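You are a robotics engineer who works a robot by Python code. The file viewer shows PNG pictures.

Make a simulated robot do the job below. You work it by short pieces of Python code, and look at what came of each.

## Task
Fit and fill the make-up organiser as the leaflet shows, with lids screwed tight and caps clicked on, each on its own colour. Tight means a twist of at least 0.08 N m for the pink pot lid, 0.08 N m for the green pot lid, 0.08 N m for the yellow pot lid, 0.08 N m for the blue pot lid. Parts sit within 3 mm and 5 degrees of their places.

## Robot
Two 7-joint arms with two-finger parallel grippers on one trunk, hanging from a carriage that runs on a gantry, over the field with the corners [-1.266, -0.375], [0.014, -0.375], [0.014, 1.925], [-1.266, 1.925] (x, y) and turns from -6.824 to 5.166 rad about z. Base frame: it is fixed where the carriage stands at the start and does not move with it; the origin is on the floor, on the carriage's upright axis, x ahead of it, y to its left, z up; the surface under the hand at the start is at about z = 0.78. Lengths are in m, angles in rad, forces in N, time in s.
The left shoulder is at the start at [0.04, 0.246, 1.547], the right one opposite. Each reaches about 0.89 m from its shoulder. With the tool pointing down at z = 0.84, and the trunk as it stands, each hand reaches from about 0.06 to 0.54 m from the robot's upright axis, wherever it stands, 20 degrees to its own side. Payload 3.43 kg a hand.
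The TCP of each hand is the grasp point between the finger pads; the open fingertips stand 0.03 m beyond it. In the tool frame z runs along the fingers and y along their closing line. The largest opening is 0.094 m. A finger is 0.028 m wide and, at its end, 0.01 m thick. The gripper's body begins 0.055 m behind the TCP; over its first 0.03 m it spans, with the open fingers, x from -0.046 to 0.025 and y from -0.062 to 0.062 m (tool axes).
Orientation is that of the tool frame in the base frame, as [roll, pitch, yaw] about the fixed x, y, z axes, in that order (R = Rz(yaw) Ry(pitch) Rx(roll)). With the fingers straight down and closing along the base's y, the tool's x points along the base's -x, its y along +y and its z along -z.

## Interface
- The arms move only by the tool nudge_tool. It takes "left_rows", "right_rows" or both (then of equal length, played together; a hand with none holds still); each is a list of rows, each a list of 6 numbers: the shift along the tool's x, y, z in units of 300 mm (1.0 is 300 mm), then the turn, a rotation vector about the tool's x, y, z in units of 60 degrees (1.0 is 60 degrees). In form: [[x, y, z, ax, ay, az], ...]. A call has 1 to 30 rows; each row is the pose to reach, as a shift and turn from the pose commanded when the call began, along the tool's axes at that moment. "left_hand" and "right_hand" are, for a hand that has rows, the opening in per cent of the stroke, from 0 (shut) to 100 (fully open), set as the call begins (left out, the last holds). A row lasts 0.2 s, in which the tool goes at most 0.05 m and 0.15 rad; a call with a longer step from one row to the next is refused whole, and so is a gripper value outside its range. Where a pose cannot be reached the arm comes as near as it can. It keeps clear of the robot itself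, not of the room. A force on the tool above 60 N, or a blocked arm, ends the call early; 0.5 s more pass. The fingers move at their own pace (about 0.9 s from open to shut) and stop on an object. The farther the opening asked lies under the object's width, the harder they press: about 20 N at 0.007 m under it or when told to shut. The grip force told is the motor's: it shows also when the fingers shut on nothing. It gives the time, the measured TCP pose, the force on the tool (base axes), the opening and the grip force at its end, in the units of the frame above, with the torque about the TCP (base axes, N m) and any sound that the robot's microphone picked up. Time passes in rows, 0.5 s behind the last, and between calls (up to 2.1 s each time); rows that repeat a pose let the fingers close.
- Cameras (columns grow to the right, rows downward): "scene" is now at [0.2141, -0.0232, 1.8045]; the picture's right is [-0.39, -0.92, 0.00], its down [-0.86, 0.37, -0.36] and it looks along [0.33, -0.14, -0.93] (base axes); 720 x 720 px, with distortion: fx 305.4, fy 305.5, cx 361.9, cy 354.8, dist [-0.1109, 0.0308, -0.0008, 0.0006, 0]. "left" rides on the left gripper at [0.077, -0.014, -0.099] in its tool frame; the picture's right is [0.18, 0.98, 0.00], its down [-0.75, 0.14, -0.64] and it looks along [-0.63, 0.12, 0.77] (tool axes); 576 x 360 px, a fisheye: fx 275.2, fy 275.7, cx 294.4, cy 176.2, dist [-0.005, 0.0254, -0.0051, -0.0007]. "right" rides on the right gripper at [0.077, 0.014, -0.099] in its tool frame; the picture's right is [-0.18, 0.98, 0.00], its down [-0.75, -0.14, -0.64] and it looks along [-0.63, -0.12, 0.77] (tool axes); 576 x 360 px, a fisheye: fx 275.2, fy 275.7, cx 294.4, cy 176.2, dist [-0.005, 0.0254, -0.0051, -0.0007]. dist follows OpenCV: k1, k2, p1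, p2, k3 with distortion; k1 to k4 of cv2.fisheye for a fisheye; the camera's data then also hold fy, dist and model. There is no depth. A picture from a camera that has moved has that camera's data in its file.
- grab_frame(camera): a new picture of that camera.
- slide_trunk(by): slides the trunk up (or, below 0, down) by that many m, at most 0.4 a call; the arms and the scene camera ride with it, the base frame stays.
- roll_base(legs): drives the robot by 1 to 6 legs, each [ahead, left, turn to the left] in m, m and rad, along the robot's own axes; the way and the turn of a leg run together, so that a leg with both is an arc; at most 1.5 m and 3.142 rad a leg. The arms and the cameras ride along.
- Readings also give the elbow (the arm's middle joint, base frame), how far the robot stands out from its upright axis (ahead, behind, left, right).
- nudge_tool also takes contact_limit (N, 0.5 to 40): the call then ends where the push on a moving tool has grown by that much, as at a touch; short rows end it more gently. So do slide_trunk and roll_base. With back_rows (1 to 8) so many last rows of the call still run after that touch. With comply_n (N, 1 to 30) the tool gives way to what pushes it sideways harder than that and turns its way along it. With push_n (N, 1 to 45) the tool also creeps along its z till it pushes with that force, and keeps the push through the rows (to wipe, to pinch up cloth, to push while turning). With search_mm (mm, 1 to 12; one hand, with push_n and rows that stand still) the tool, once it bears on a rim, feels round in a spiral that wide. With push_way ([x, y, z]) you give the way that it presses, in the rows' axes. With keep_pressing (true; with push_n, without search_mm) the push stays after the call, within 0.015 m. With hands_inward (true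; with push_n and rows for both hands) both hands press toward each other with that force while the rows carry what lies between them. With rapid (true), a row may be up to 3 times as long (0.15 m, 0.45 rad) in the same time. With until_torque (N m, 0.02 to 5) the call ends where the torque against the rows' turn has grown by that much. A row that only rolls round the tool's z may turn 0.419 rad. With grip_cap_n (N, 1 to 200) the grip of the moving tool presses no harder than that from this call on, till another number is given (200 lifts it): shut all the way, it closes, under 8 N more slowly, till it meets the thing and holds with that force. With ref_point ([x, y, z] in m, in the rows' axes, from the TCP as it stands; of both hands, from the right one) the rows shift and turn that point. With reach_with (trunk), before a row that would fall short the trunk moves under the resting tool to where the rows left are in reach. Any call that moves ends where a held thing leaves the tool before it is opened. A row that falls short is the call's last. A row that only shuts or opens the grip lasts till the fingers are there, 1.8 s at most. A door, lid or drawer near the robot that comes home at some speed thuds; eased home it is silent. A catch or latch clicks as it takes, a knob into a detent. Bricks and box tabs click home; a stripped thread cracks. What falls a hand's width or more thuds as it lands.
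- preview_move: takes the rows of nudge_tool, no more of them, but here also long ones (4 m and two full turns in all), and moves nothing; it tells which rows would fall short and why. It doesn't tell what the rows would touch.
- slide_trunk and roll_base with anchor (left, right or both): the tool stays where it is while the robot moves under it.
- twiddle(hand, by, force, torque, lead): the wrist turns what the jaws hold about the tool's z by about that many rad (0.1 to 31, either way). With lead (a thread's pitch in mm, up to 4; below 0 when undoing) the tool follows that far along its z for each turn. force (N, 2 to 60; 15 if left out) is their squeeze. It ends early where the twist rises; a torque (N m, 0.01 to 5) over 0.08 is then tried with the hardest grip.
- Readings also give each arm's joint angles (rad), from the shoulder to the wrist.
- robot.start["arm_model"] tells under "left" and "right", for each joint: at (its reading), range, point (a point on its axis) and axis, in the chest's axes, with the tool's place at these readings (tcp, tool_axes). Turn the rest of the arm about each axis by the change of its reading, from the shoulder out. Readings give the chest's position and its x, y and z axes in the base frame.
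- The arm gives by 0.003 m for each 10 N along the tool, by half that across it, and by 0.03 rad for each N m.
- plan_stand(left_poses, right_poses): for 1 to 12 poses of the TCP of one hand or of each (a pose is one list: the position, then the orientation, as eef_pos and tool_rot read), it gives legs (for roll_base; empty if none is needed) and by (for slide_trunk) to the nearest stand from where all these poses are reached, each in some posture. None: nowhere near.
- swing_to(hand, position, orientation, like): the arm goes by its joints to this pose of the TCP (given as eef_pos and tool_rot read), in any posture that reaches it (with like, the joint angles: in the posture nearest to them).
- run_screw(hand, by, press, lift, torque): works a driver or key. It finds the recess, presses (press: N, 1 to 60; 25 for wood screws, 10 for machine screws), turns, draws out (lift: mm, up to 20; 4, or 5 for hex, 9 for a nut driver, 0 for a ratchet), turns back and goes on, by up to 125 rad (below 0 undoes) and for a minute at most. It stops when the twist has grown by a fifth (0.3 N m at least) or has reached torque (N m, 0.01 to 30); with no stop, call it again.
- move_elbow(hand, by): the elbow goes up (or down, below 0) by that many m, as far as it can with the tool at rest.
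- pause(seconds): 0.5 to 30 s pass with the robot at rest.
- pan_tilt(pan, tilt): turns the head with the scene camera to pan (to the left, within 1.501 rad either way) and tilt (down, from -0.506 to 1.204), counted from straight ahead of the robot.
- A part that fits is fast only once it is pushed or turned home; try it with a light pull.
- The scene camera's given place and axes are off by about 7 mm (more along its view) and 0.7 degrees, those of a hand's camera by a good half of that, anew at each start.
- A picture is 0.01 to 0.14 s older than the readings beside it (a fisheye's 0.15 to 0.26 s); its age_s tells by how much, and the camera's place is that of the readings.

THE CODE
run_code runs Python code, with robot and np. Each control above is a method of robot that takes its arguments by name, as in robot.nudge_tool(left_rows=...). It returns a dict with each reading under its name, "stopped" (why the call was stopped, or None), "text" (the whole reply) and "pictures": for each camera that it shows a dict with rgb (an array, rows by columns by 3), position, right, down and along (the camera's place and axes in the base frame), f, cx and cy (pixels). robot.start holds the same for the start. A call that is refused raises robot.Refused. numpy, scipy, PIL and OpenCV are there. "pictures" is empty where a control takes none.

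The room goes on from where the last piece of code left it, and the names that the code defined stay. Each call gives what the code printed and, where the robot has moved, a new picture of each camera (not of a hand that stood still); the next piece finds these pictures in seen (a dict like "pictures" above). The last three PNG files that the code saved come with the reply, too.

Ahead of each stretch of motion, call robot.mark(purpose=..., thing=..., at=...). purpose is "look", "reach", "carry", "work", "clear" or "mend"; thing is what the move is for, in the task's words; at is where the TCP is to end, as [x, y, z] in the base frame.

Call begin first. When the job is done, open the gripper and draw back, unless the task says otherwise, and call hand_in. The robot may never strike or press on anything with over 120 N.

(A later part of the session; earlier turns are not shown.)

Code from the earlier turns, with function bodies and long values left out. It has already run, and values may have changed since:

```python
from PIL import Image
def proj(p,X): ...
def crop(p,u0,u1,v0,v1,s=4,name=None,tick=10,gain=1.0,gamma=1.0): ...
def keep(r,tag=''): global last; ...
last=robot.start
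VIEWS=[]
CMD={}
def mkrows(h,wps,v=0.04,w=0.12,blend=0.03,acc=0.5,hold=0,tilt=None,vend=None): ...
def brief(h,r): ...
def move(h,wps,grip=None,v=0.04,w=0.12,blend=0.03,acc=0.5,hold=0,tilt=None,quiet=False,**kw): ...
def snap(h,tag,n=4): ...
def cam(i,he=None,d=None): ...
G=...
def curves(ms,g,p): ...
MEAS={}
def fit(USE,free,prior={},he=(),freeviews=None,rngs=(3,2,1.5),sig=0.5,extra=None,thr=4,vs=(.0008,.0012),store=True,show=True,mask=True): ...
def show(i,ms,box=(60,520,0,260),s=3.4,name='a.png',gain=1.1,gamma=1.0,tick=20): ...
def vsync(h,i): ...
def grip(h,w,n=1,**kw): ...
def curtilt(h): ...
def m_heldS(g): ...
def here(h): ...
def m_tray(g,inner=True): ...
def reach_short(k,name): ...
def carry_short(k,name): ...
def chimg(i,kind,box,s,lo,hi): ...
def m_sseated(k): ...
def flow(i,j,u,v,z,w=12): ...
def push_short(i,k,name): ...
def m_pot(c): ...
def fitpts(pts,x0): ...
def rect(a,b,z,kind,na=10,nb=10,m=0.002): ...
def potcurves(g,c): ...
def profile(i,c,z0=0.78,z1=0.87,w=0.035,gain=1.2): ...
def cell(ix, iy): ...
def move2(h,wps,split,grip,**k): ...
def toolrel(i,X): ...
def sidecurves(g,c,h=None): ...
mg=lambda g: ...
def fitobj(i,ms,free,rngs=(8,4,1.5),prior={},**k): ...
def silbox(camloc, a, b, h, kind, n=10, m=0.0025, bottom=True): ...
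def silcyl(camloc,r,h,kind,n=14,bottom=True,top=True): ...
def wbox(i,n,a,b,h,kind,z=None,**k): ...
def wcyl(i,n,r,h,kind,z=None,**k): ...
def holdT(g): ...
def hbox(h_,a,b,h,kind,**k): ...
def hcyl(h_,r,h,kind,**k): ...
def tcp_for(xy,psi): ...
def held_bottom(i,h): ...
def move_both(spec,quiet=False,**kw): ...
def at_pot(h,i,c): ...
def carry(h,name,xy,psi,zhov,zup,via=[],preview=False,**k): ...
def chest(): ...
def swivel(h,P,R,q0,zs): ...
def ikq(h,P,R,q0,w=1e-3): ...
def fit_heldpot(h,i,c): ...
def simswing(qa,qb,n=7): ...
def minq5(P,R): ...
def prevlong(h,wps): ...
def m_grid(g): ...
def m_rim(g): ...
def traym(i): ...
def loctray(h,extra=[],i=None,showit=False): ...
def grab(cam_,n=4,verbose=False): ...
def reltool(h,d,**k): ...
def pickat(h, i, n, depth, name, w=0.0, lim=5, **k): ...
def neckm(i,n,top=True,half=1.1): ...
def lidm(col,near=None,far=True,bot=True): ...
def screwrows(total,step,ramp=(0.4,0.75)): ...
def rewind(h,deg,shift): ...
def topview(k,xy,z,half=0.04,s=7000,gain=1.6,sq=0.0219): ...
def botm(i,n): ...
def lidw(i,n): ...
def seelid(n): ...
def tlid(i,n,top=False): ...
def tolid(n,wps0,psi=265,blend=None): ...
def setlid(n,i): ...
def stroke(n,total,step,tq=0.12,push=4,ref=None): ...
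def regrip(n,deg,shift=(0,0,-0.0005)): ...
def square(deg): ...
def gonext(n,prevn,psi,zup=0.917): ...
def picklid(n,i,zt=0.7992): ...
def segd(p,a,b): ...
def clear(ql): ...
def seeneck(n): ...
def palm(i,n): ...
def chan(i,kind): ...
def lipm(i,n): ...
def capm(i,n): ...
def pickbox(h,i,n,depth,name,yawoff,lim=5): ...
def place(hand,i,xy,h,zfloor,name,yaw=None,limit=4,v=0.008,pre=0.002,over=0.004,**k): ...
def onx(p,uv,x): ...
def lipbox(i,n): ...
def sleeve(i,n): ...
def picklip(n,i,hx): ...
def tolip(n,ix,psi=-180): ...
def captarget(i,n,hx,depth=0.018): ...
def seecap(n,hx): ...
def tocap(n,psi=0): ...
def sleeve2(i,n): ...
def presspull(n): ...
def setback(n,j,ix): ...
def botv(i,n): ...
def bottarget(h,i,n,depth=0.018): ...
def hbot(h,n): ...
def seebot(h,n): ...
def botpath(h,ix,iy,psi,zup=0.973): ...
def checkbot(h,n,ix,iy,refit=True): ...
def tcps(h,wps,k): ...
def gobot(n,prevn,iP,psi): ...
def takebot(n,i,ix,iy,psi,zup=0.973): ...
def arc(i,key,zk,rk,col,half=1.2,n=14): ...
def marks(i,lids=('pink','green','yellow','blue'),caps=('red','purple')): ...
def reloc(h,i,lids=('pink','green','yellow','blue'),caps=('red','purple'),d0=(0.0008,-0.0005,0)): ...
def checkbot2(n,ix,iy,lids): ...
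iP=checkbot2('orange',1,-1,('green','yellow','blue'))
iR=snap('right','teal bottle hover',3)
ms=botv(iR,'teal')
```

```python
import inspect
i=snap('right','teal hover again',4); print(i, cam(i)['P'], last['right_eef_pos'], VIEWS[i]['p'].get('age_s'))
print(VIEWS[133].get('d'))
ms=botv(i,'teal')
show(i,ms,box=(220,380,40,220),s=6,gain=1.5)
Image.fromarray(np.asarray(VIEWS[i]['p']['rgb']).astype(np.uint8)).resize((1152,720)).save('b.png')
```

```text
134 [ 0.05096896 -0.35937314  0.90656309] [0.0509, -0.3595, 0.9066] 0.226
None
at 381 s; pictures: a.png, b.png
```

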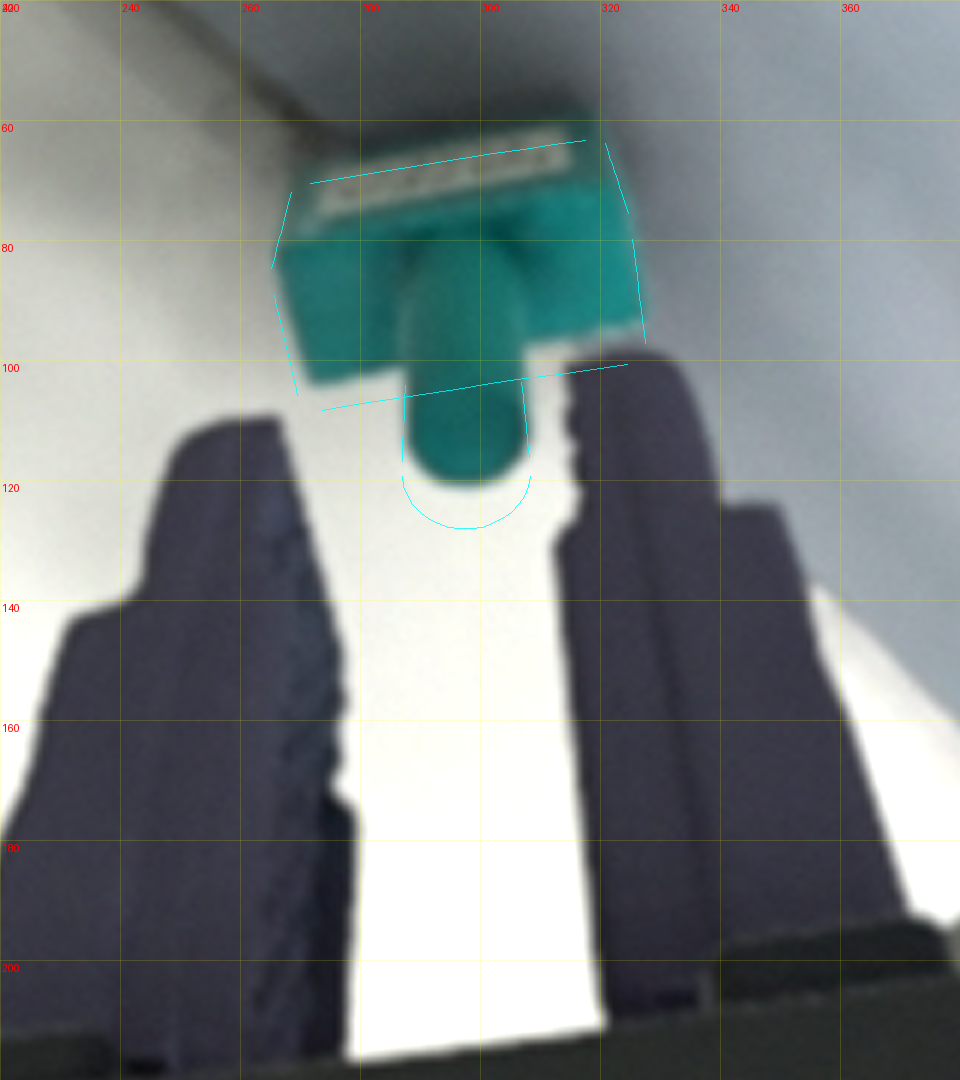

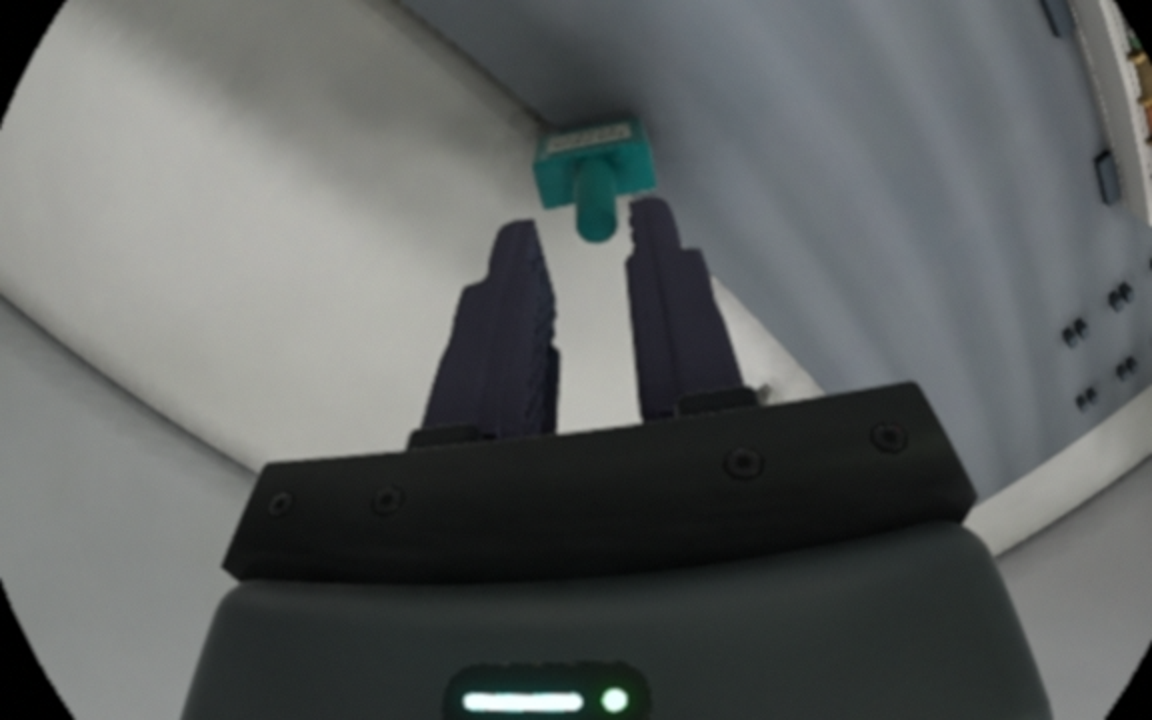

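```python
G0=dict(G); p=cam(i); tx=p['R'][:,0]
print('tool x',tx, 'R',p['R'].round(3))
for dz in (0,0.003,0.006,0.009):
  for dx in (0.0,0.002,0.004):
    G.update(G0); VIEWS[i]['d']=np.array([0,0,dz,0,0,0.]); G['tealBx']+=tx[0]*dx; G['tealBy']+=tx[1]*dx; G['tealBa']=0.955
    g=fit({i:botv(i,'teal')},['tealBx','tealBy','tealBa'],freeviews=[],rngs=(4,2,1.5),thr=2,show=False)
    pp=cam(i); X=np.concatenate([c[0] for c in curves(botv(i,'teal'),G,pp)]); M=MEAS[i]
    e=((proj(pp,X[M[:,0].astype(int)])-M[:,1:3])*M[:,3:5]).sum(1)
    print(dz,dx,np.round([G['tealBx'],G['tealBy'],G['tealBa']],4),len(e),'mad %.2f'%np.median(np.abs(e)),'rms %.2f'%e.std())
G.update(G0); VIEWS[i]['d']=np.zeros(6)
```

```text
tool x [-0.81901293  0.57373919  0.0064153 ] R [[-0.819  0.574 -0.002]
 [ 0.574  0.819  0.008]
 [ 0.006  0.005 -1.   ]]
0 0.0 [ 0.0542 -0.3598  0.9295] 36 mad 0.38 rms 0.55
0 0.002 [ 0.0494 -0.3566  0.9833] 52 mad 0.20 rms 0.54
0 0.004 [ 0.0494 -0.3566  0.9833] 52 mad 0.20 rms 0.54
0.003 0.0 [ 0.0537 -0.3591  0.9489] 50 mad 0.44 rms 0.63
0.003 0.002 [ 0.0503 -0.357   0.9941] 69 mad 0.27 rms 0.67
0.003 0.004 [ 0.0503 -0.357   0.9941] 69 mad 0.27 rms 0.67
0.006 0.0 [ 0.0516 -0.3575  0.9991] 83 mad 0.40 rms 0.56
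0.006 0.002 [ 0.0516 -0.3575  0.9991] 83 mad 0.40 rms 0.56
0.006 0.004 [ 0.0516 -0.3575  0.9991] 83 mad 0.40 rms 0.56
0.009 0.0 [ 0.0528 -0.3585  0.9761] 82 mad 0.23 rms 0.51
0.009 0.002 [ 0.0528 -0.3585  0.9761] 82 mad 0.23 rms 0.51
0.009 0.004 [ 0.0528 -0.3585  0.976 ] 82 mad 0.23 rms 0.52
at 381 s; pictures: none, as the robot has not moved
```

```python
r=keep(robot.pause(seconds=0.5),'right'); brief('right',r)
i=snap('right','teal hover after pause',4); print(i, cam(i)['P'], last['right_eef_pos'], VIEWS[i]['p'].get('age_s'))
ms=botv(i,'teal')
show(i,ms,box=(220,380,40,160),s=6,gain=1.5)
a=np.asarray(VIEWS[i]['p']['rgb'],float); b=np.asarray(VIEWS[134]['p']['rgb'],float); print(np.abs(a-b)[50:130,260:330].mean())
```

```text
t 381.5 right pos [ 0.0512 -0.3593  0.9071] psi -35.10 err mm [-2.5  0.5 -0.9] rot mrad [ 7.  0. -4.] 
  F [-0.2, -0.7, 0.4] M [-0.02, -0.03, 0.03] w 0.0235 gf 0.1 q [1.288, 0.517, -1.998, 1.613, -1.011, -0.262, 2.162] elb [-0.1902, -0.3847, 1.3261] chest 1.4239 
  ['stops so far: 2']
135 [ 0.05133577 -0.35922782  0.90708208] [0.0512, -0.3593, 0.9071] 0.238
7.995853163287753
at 382 s; pictures: scene, a.png
```

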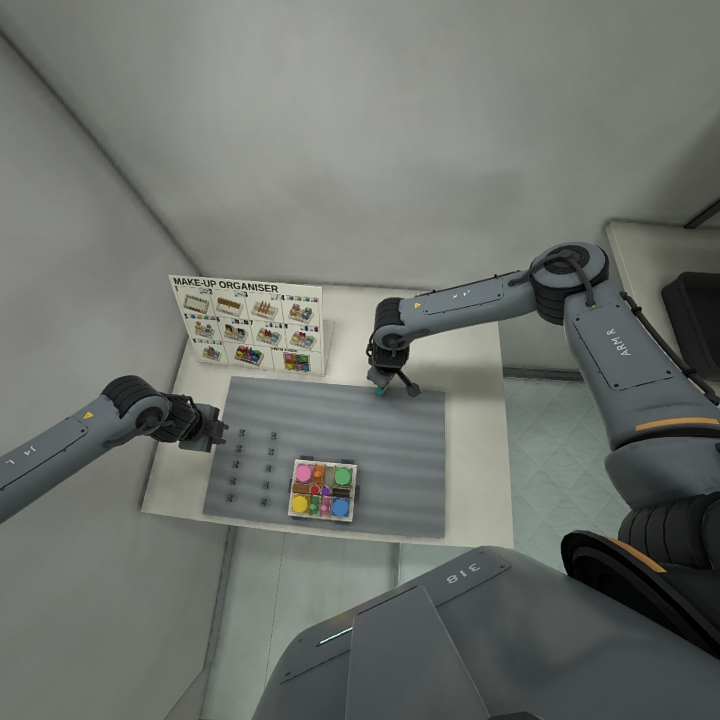

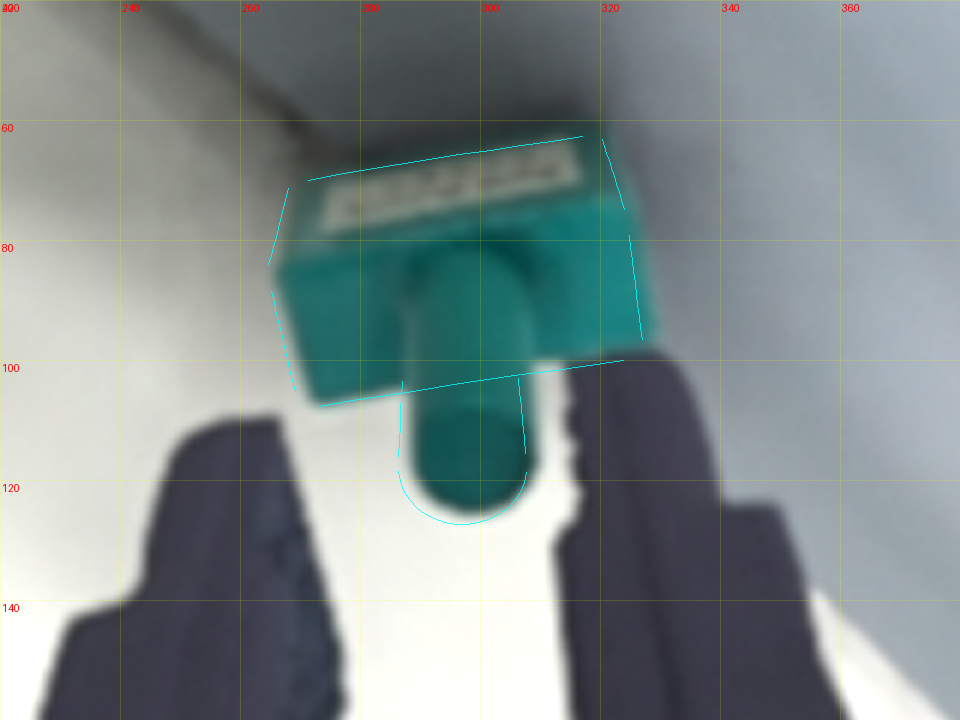

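```python
G['tealBa']=0.97
fitobj(i,botv(i,'teal'),['tealBx','tealBy','tealBa'],rngs=(4,2,1.5),thr=2)
show(i,botv(i,'teal'),box=(220,380,40,160),s=6,gain=1.5)
iR=i
print(bottarget('right',iR,'teal'), cell(-1,-1))
```

```text
tealBx 52.60(0.10) tealBy -357.14(0.09) tealBa 1002.08(10.03)
 view 135 n 83 mad 0.48 d 
correct [  1.3   1.9 -31.3] yaw 2.42
[(np.float64(0.054978666645318856), np.float64(-0.3578712327100775), np.float64(0.8986248415170082), np.float64(-32.43772218073139)), (np.float64(0.054978666645318856), np.float64(-0.3578712327100775), np.float64(0.8767494717233604), np.float64(-32.43772218073139))] [ 0.18085435 -0.10139193]
at 382 s; pictures: a.png
```

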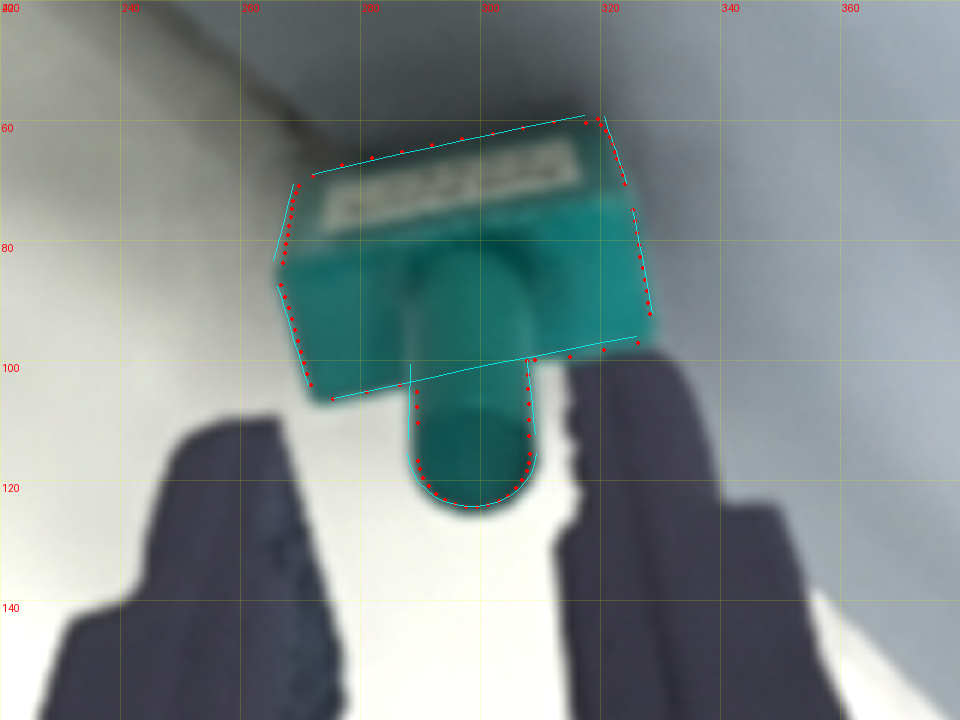

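```python
G['tealBa']=0.985
i=takebot('teal',iR,-1,-1,0); print(i)
```

```text
correct [  1.3   1.9 -31.3] yaw 1.44
t 383.4 right pos [ 0.0522 -0.3588  0.8753] psi -33.61 err mm [-2.8 -0.9 -1.4] rot mrad [ 5.  1. -3.] 
  F [0.1, -1.2, 0.4] M [0.0, -0.01, 0.04] w 0.0235 gf 0.1 q [1.229, 0.48, -2.014, 1.525, -0.955, -0.269, 2.093] elb [-0.1794, -0.3788, 1.3099] chest 1.4239 
  ["right joints allow a turn about the tool's z of: [1.047, -5.411]", 'stops so far: 2']
t 384.2 right pos [ 0.0523 -0.3586  0.8752] psi -33.61 err mm [-2.7 -0.7 -1.5] rot mrad [ 5.  1. -3.] 
  F [-0.2, 0.9, -0.6] M [0.02, -0.01, 0.01] w 0.0126 gf 20.4 q [1.229, 0.48, -2.014, 1.525, -0.955, -0.269, 2.091] elb [-0.1794, -0.3788, 1.3099] chest 1.4239 
  ["right joints allow a turn about the tool's z of: [1.047, -5.411]", 'stops so far: 2']
136
hx -0.64(0.20) hy -0.29(0.08) hz 52.58(0.52) ha 23.78(10.01)
 view 136 n 44 mad 0.21 d 
14 every row is in reach
t 387.2 right pos [ 0.1798 -0.1023  0.9255] psi -0.26 err mm [-0.4 -1.2 -1.5] rot mrad [ 6.  1. -5.] 
  F [-0.3, -0.8, -0.1] M [0.01, -0.03, -0.02] w 0.0126 gf 19.6 q [1.243, -0.133, -2.059, 1.672, -1.159, -0.363, 2.29] elb [0.0102, -0.3003, 1.3055] chest 1.4258 
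  ["right joints allow a turn about the tool's z of: [0.873, -5.585]", 'stops so far: 2']
 tray -> 137 inliers 66/87 d [-4.  -0.2  1.1 -0.1 -0.2  0.9] P [ 0.1763 -0.1012  0.927 ] psi -0.17 z [-1.6  4.9] vs cmd [-4.  -0.1 -0. ]
hx -0.86(0.19) hy -0.02(0.08) ha -1.52(12.22)
 view 137 n 37 mad 0.28 d 
bottom [ 0.1768 -0.1011  0.8395] off [-4.1  0.3] yaw 1.2
137
at 387 s; pictures: scene, right, b.png, a.png
```

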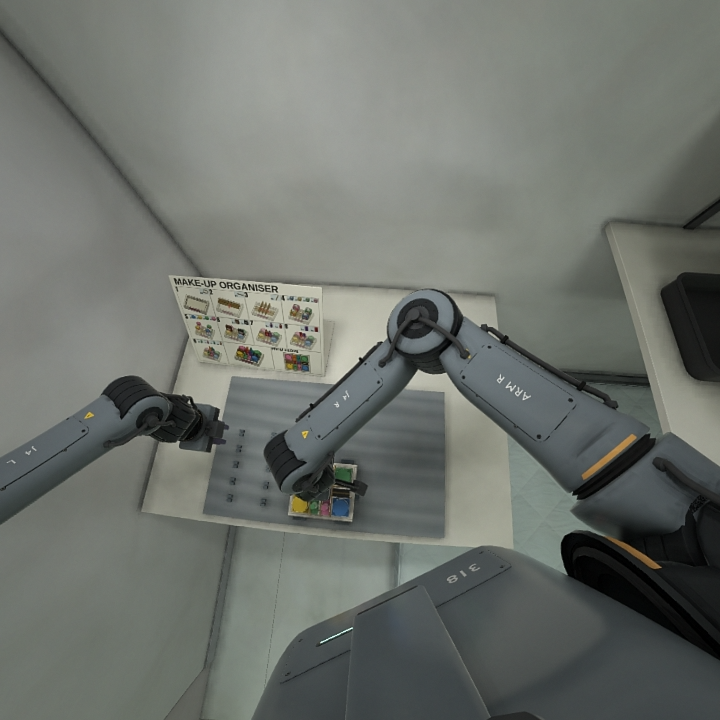

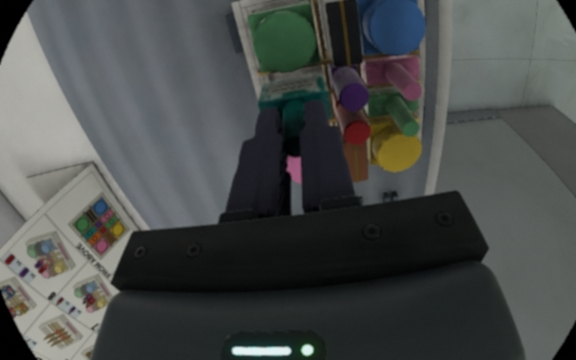

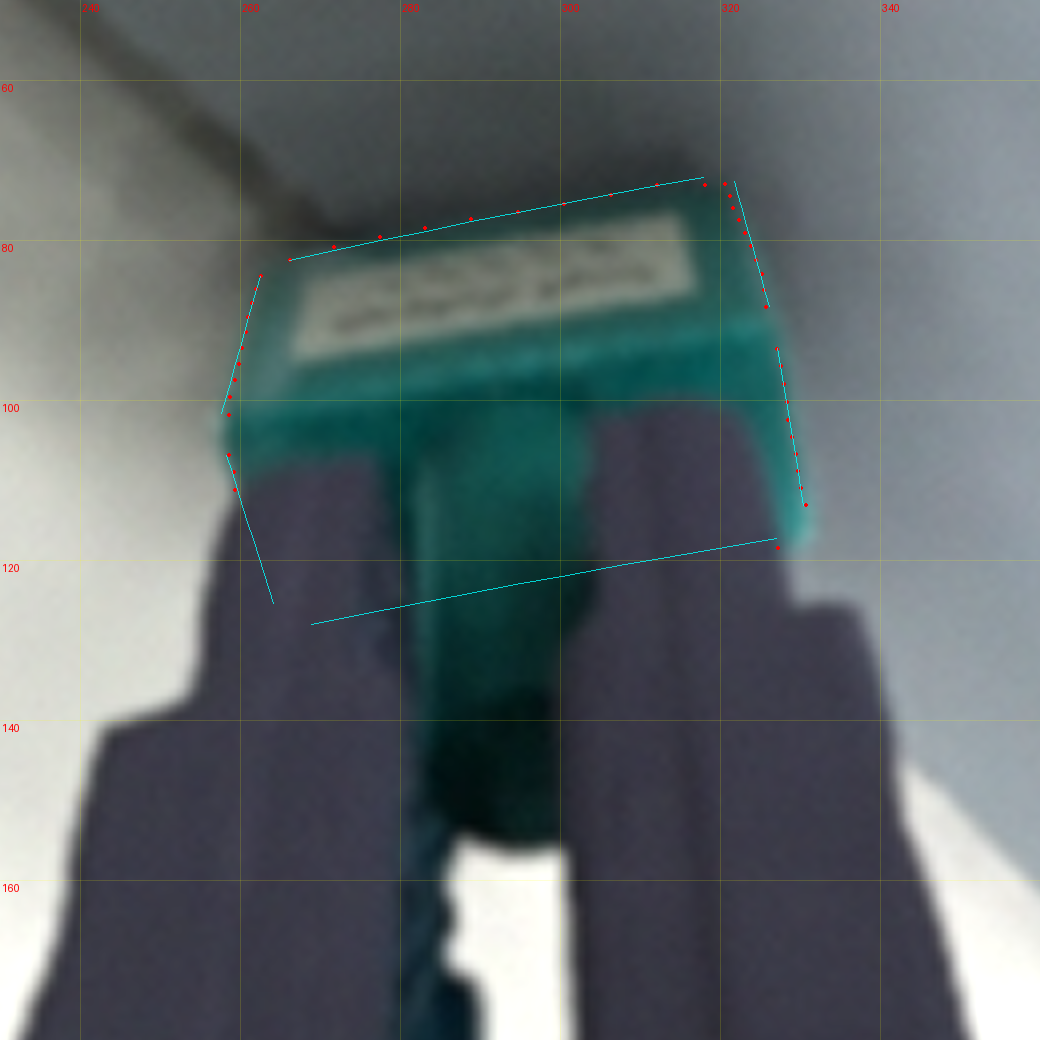

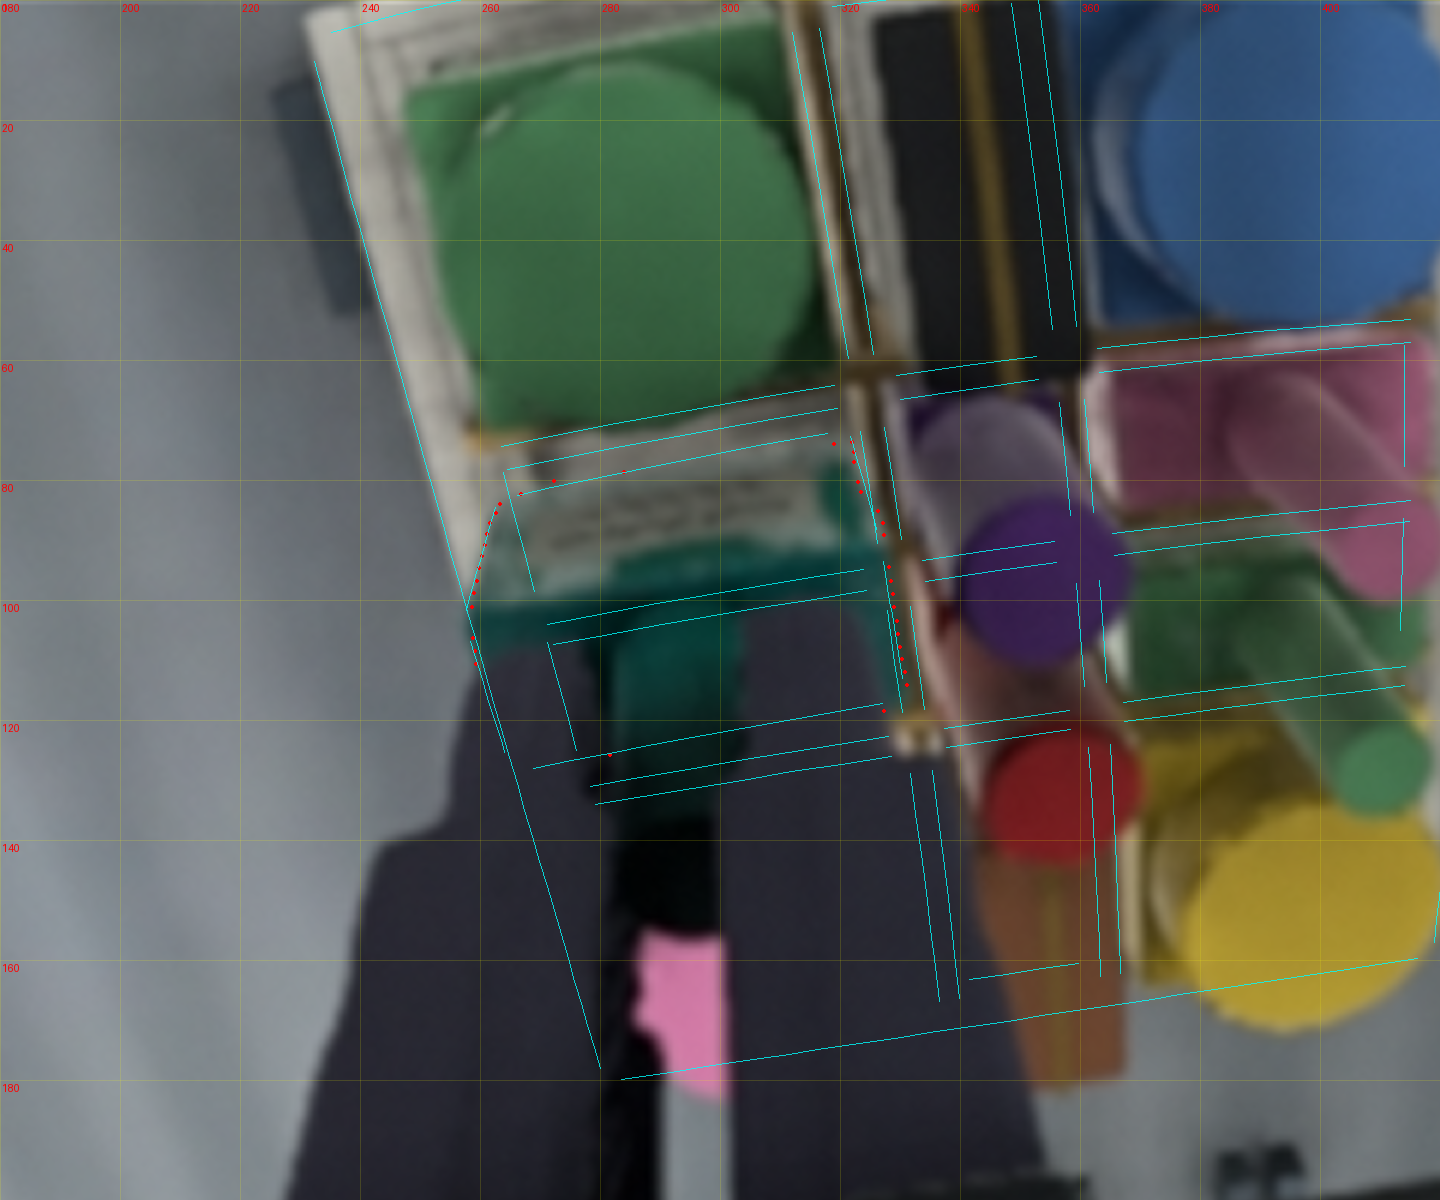

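```python
lids=('green','blue','yellow')
reloc('right',i,lids=lids)
show(i,marks(i,lids)+traym(i)+hbot('right',n:='teal'),box=(200,440,0,200),s=6,gain=1.3)
B,Rw=held_bottom(i,G['bh']); print('bottom',np.round(B,4),'off',np.round((B[:2]-cell(-1,-1))*1e3,1),'yaw %.1f'%np.degrees(np.arctan2(Rw[1,0],Rw[0,0])), G['hx'],G['hy'],G['hz'],G['ha'])
```

```text
view 137 n 131 mad 0.24 d [-0.1  0.2  1.2 -2.1  0.2  2. ]
P [ 0.1802 -0.1009  0.927 ] psi -0.11 vs cmd [-0.   0.2  0. ]
bottom [ 0.1806 -0.1009  0.8396] off [-0.2  0.4] yaw 1.3 -0.0006388444030115841 -0.0002936948389362849 0.05257738095950476 0.023777876124163218
at 387 s; pictures: a.png
```

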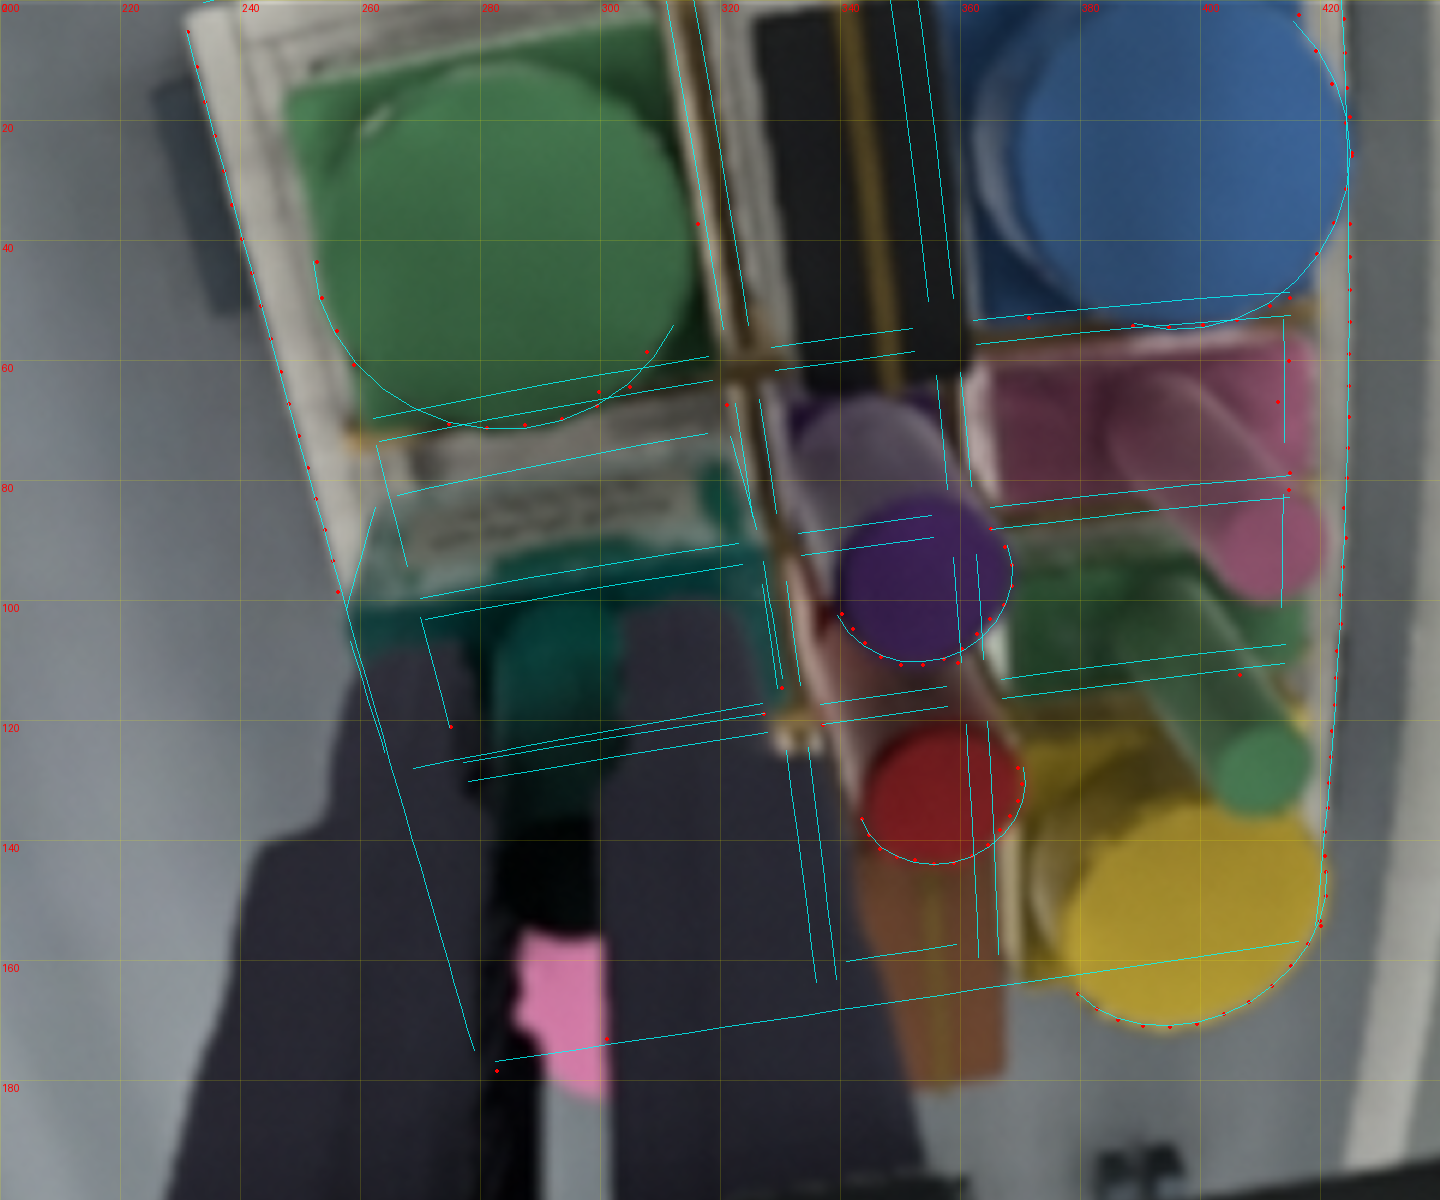

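```python
G['ha']=0.012; G['hx']=-0.00075; G['hy']=-0.00015
r=place('right',i,cell(-1,-1),G['bh'],G['fz'],'teal nail-polish bottle',yaw=0,limit=2.5,v=0.007,pre=0.005,over=0.004)
i=checkbot2('teal',-1,-1,lids)
```

```text
bottom [ 0.1808 -0.1008  0.8396] correct [  0.1  -0.6 -44.6] yaw -0.52 up axis [   2.   -3. 1000.]
t 390.1 right pos [ 0.1804 -0.1037  0.883 ] psi -0.78 err mm [ 0.1 -2.   4.6] rot mrad [ 5.  2. -5.] 
  F [-0.5, 0.1, -0.1] M [0.05, 0.0, 0.01] w 0.0126 gf 20.2 q [1.164, -0.145, -2.115, 1.555, -1.08, -0.389, 2.201] elb [0.0087, -0.2922, 1.2793] chest 1.4258 
  ["right joints allow a turn about the tool's z of: [1.047, -5.411]", 'stops so far: 2', "stopped in row 10 (right hand): the force on the tool changed by as much as was asked; the commanded pose now lies on the row's line, as far along as the tool got"]
 tray -> 138 inliers 45/56 d [ 3.   0.4 -0.  -0.3 -0.1  0.4] P [ 0.1835 -0.1023  0.8831] psi -0.77 z [-2.2  5.4] vs cmd [3.1 1.4 0.1]

 view 138 n 113 mad 0.29 d [ 0.9  0.6  0.3 -1.8 -0.4  0.9]
P [ 0.1813 -0.1021  0.8834] psi -0.74 vs cmd [0.9 1.6 0.4]
bottom [ 0.1819 -0.102   0.796 ] off [ 1.1 -0.6] yaw -0.1
at 390 s; pictures: scene, right, a.png
```

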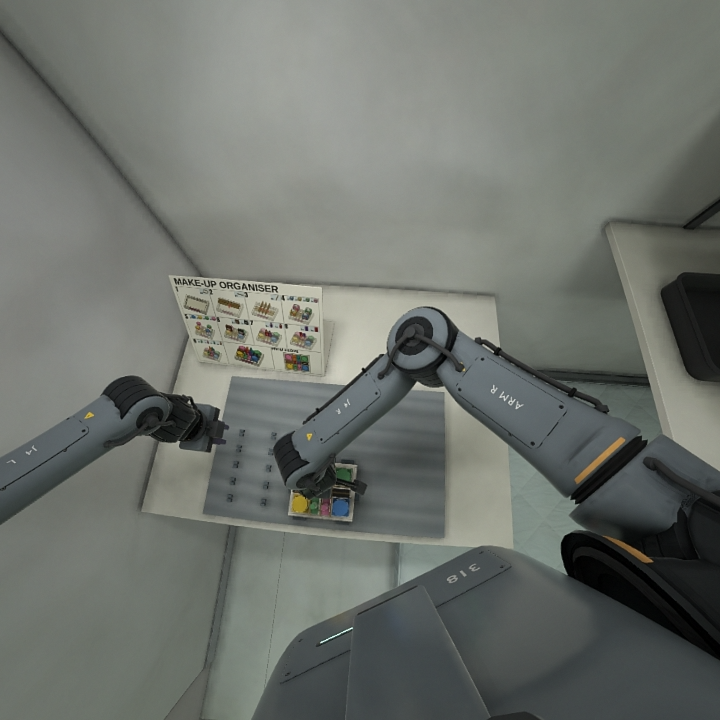

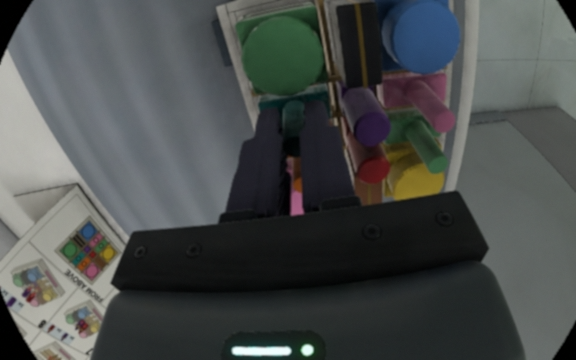

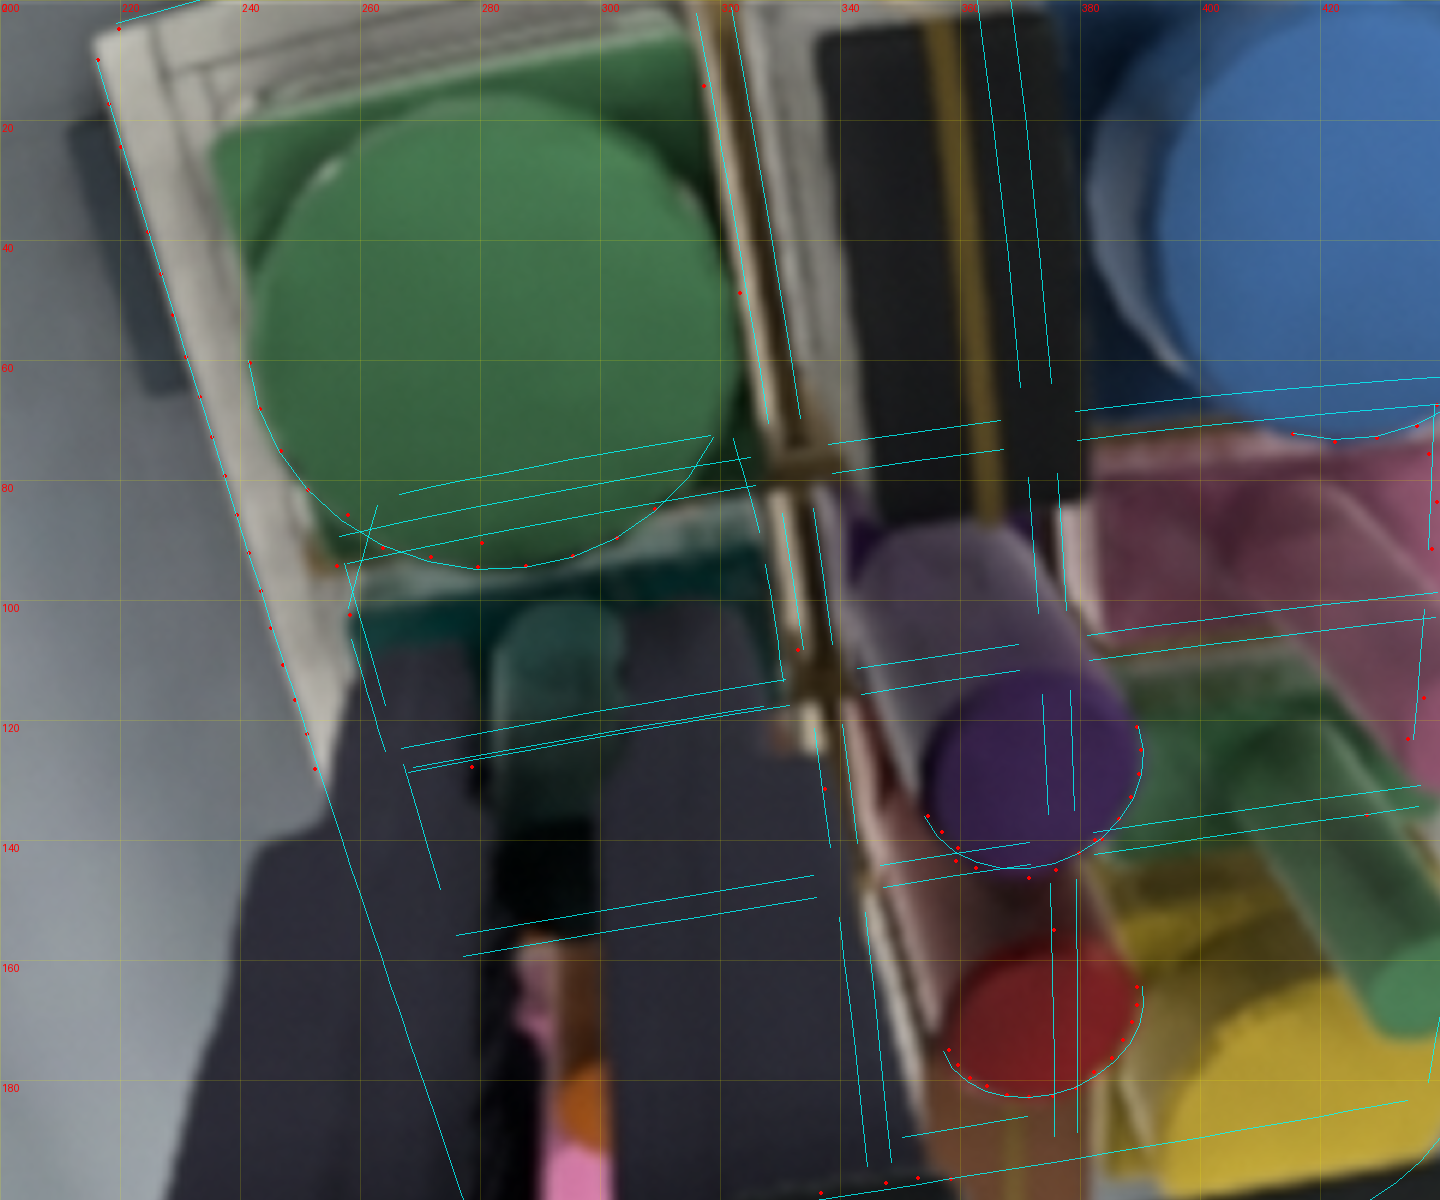

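```python
vsync('right',i)
c=CMD['right']['P'].copy(); ps=CMD['right']['psi']
end=(0.185,-0.085,1.02)
robot.mark(purpose='clear',thing='teal nail-polish bottle',at=list(end))
grip('right',0.024)
r=move('right',[(c[0],c[1],0.928,ps)],v=0.025,acc=0.5,tilt=curtilt('right'))
```

```text
vsync [0.9 1.6 0.4] [-0.8 -0.   0.7]
t 390.8 right pos [ 0.1803 -0.1037  0.8829] psi -0.78 err mm [-1.  -1.6 -0.5] rot mrad [ 1.  0. -1.] 
  F [-0.9, -0.4, -0.4] M [-0.01, 0.03, 0.0] w 0.0238 gf 0.0 q [1.164, -0.145, -2.115, 1.553, -1.08, -0.389, 2.201] elb [0.0087, -0.2922, 1.2793] chest 1.4258 
  ["right joints allow a turn about the tool's z of: [1.047, -5.411]", 'stops so far: 2']
t 392.1 right pos [ 0.1787 -0.1034  0.927 ] psi -0.78 err mm [-2.6 -1.3 -1. ] rot mrad [ 1.  0. -1.] 
  F [-0.3, -0.4, -0.1] M [-0.02, -0.03, 0.01] w 0.0238 gf 0.0 q [1.23, -0.119, -2.037, 1.677, -1.18, -0.375, 2.29] elb [0.0057, -0.3026, 1.2976] chest 1.4258 
  ["right joints allow a turn about the tool's z of: [0.873, -5.585]", 'stops so far: 2']
at 392 s; pictures: scene, right
```

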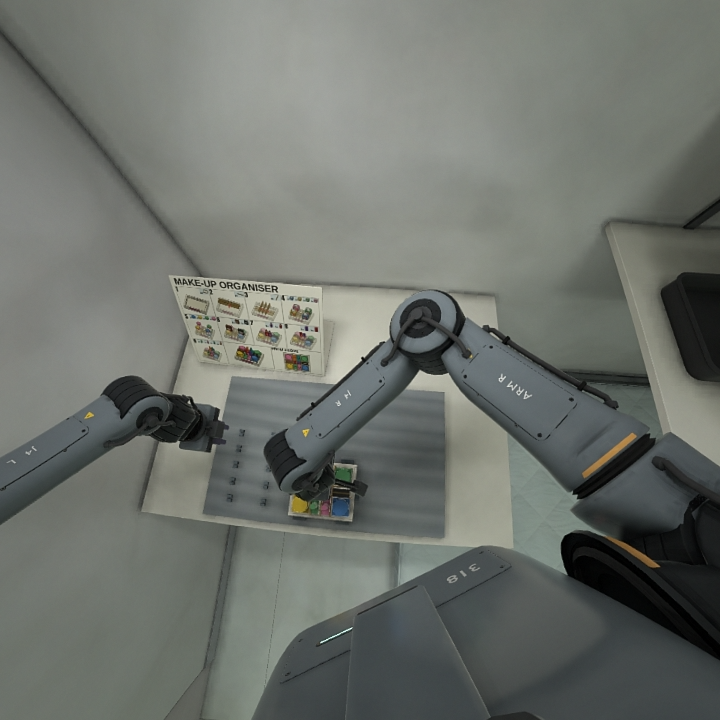

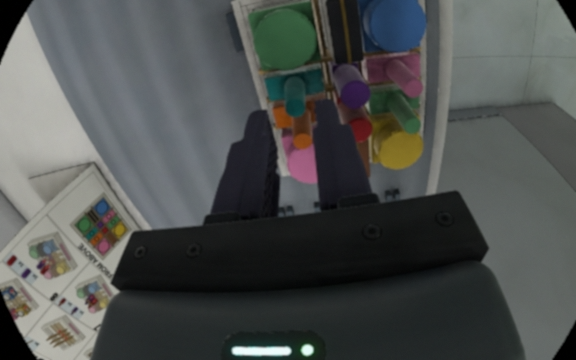

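```python
end=(0.168,-0.063,1.02)
wp=[(*end,0.0)]
rows,_=mkrows('right',wp,v=0.03,acc=0.4,hold=2); t=robot.preview_move(right_rows=rows)['text']; print(len(rows),t)
if 'every row' in t:
    robot.mark(purpose='clear',thing='make-up organiser',at=list(end))
    r=move('right',wp,grip=0.094,v=0.03,acc=0.4,hold=2)
    i=snap('right','final',6); print(i)
    crop(VIEWS[i]['p'],210,400,0,180,s=7,name='a.png',tick=0,gain=1.3)
```

```text
8 every row is in reach
t 394.0 right pos [ 0.1667 -0.0627  1.0206] psi -0.32 err mm [-1.3  0.3  0.6] rot mrad [-3.  0. -6.] 
  F [-0.8, -0.5, 0.6] M [0.02, 0.01, 0.02] w 0.0936 gf 0.0 q [1.456, -0.211, -1.96, 1.948, -1.271, -0.239, 2.628] elb [0.042, -0.2981, 1.3749] chest 1.4244 
  ["right joints allow a turn about the tool's z of: [0.349, -5.76]", 'stops so far: 2']
139
at 394 s; pictures: scene, right, a.png
```

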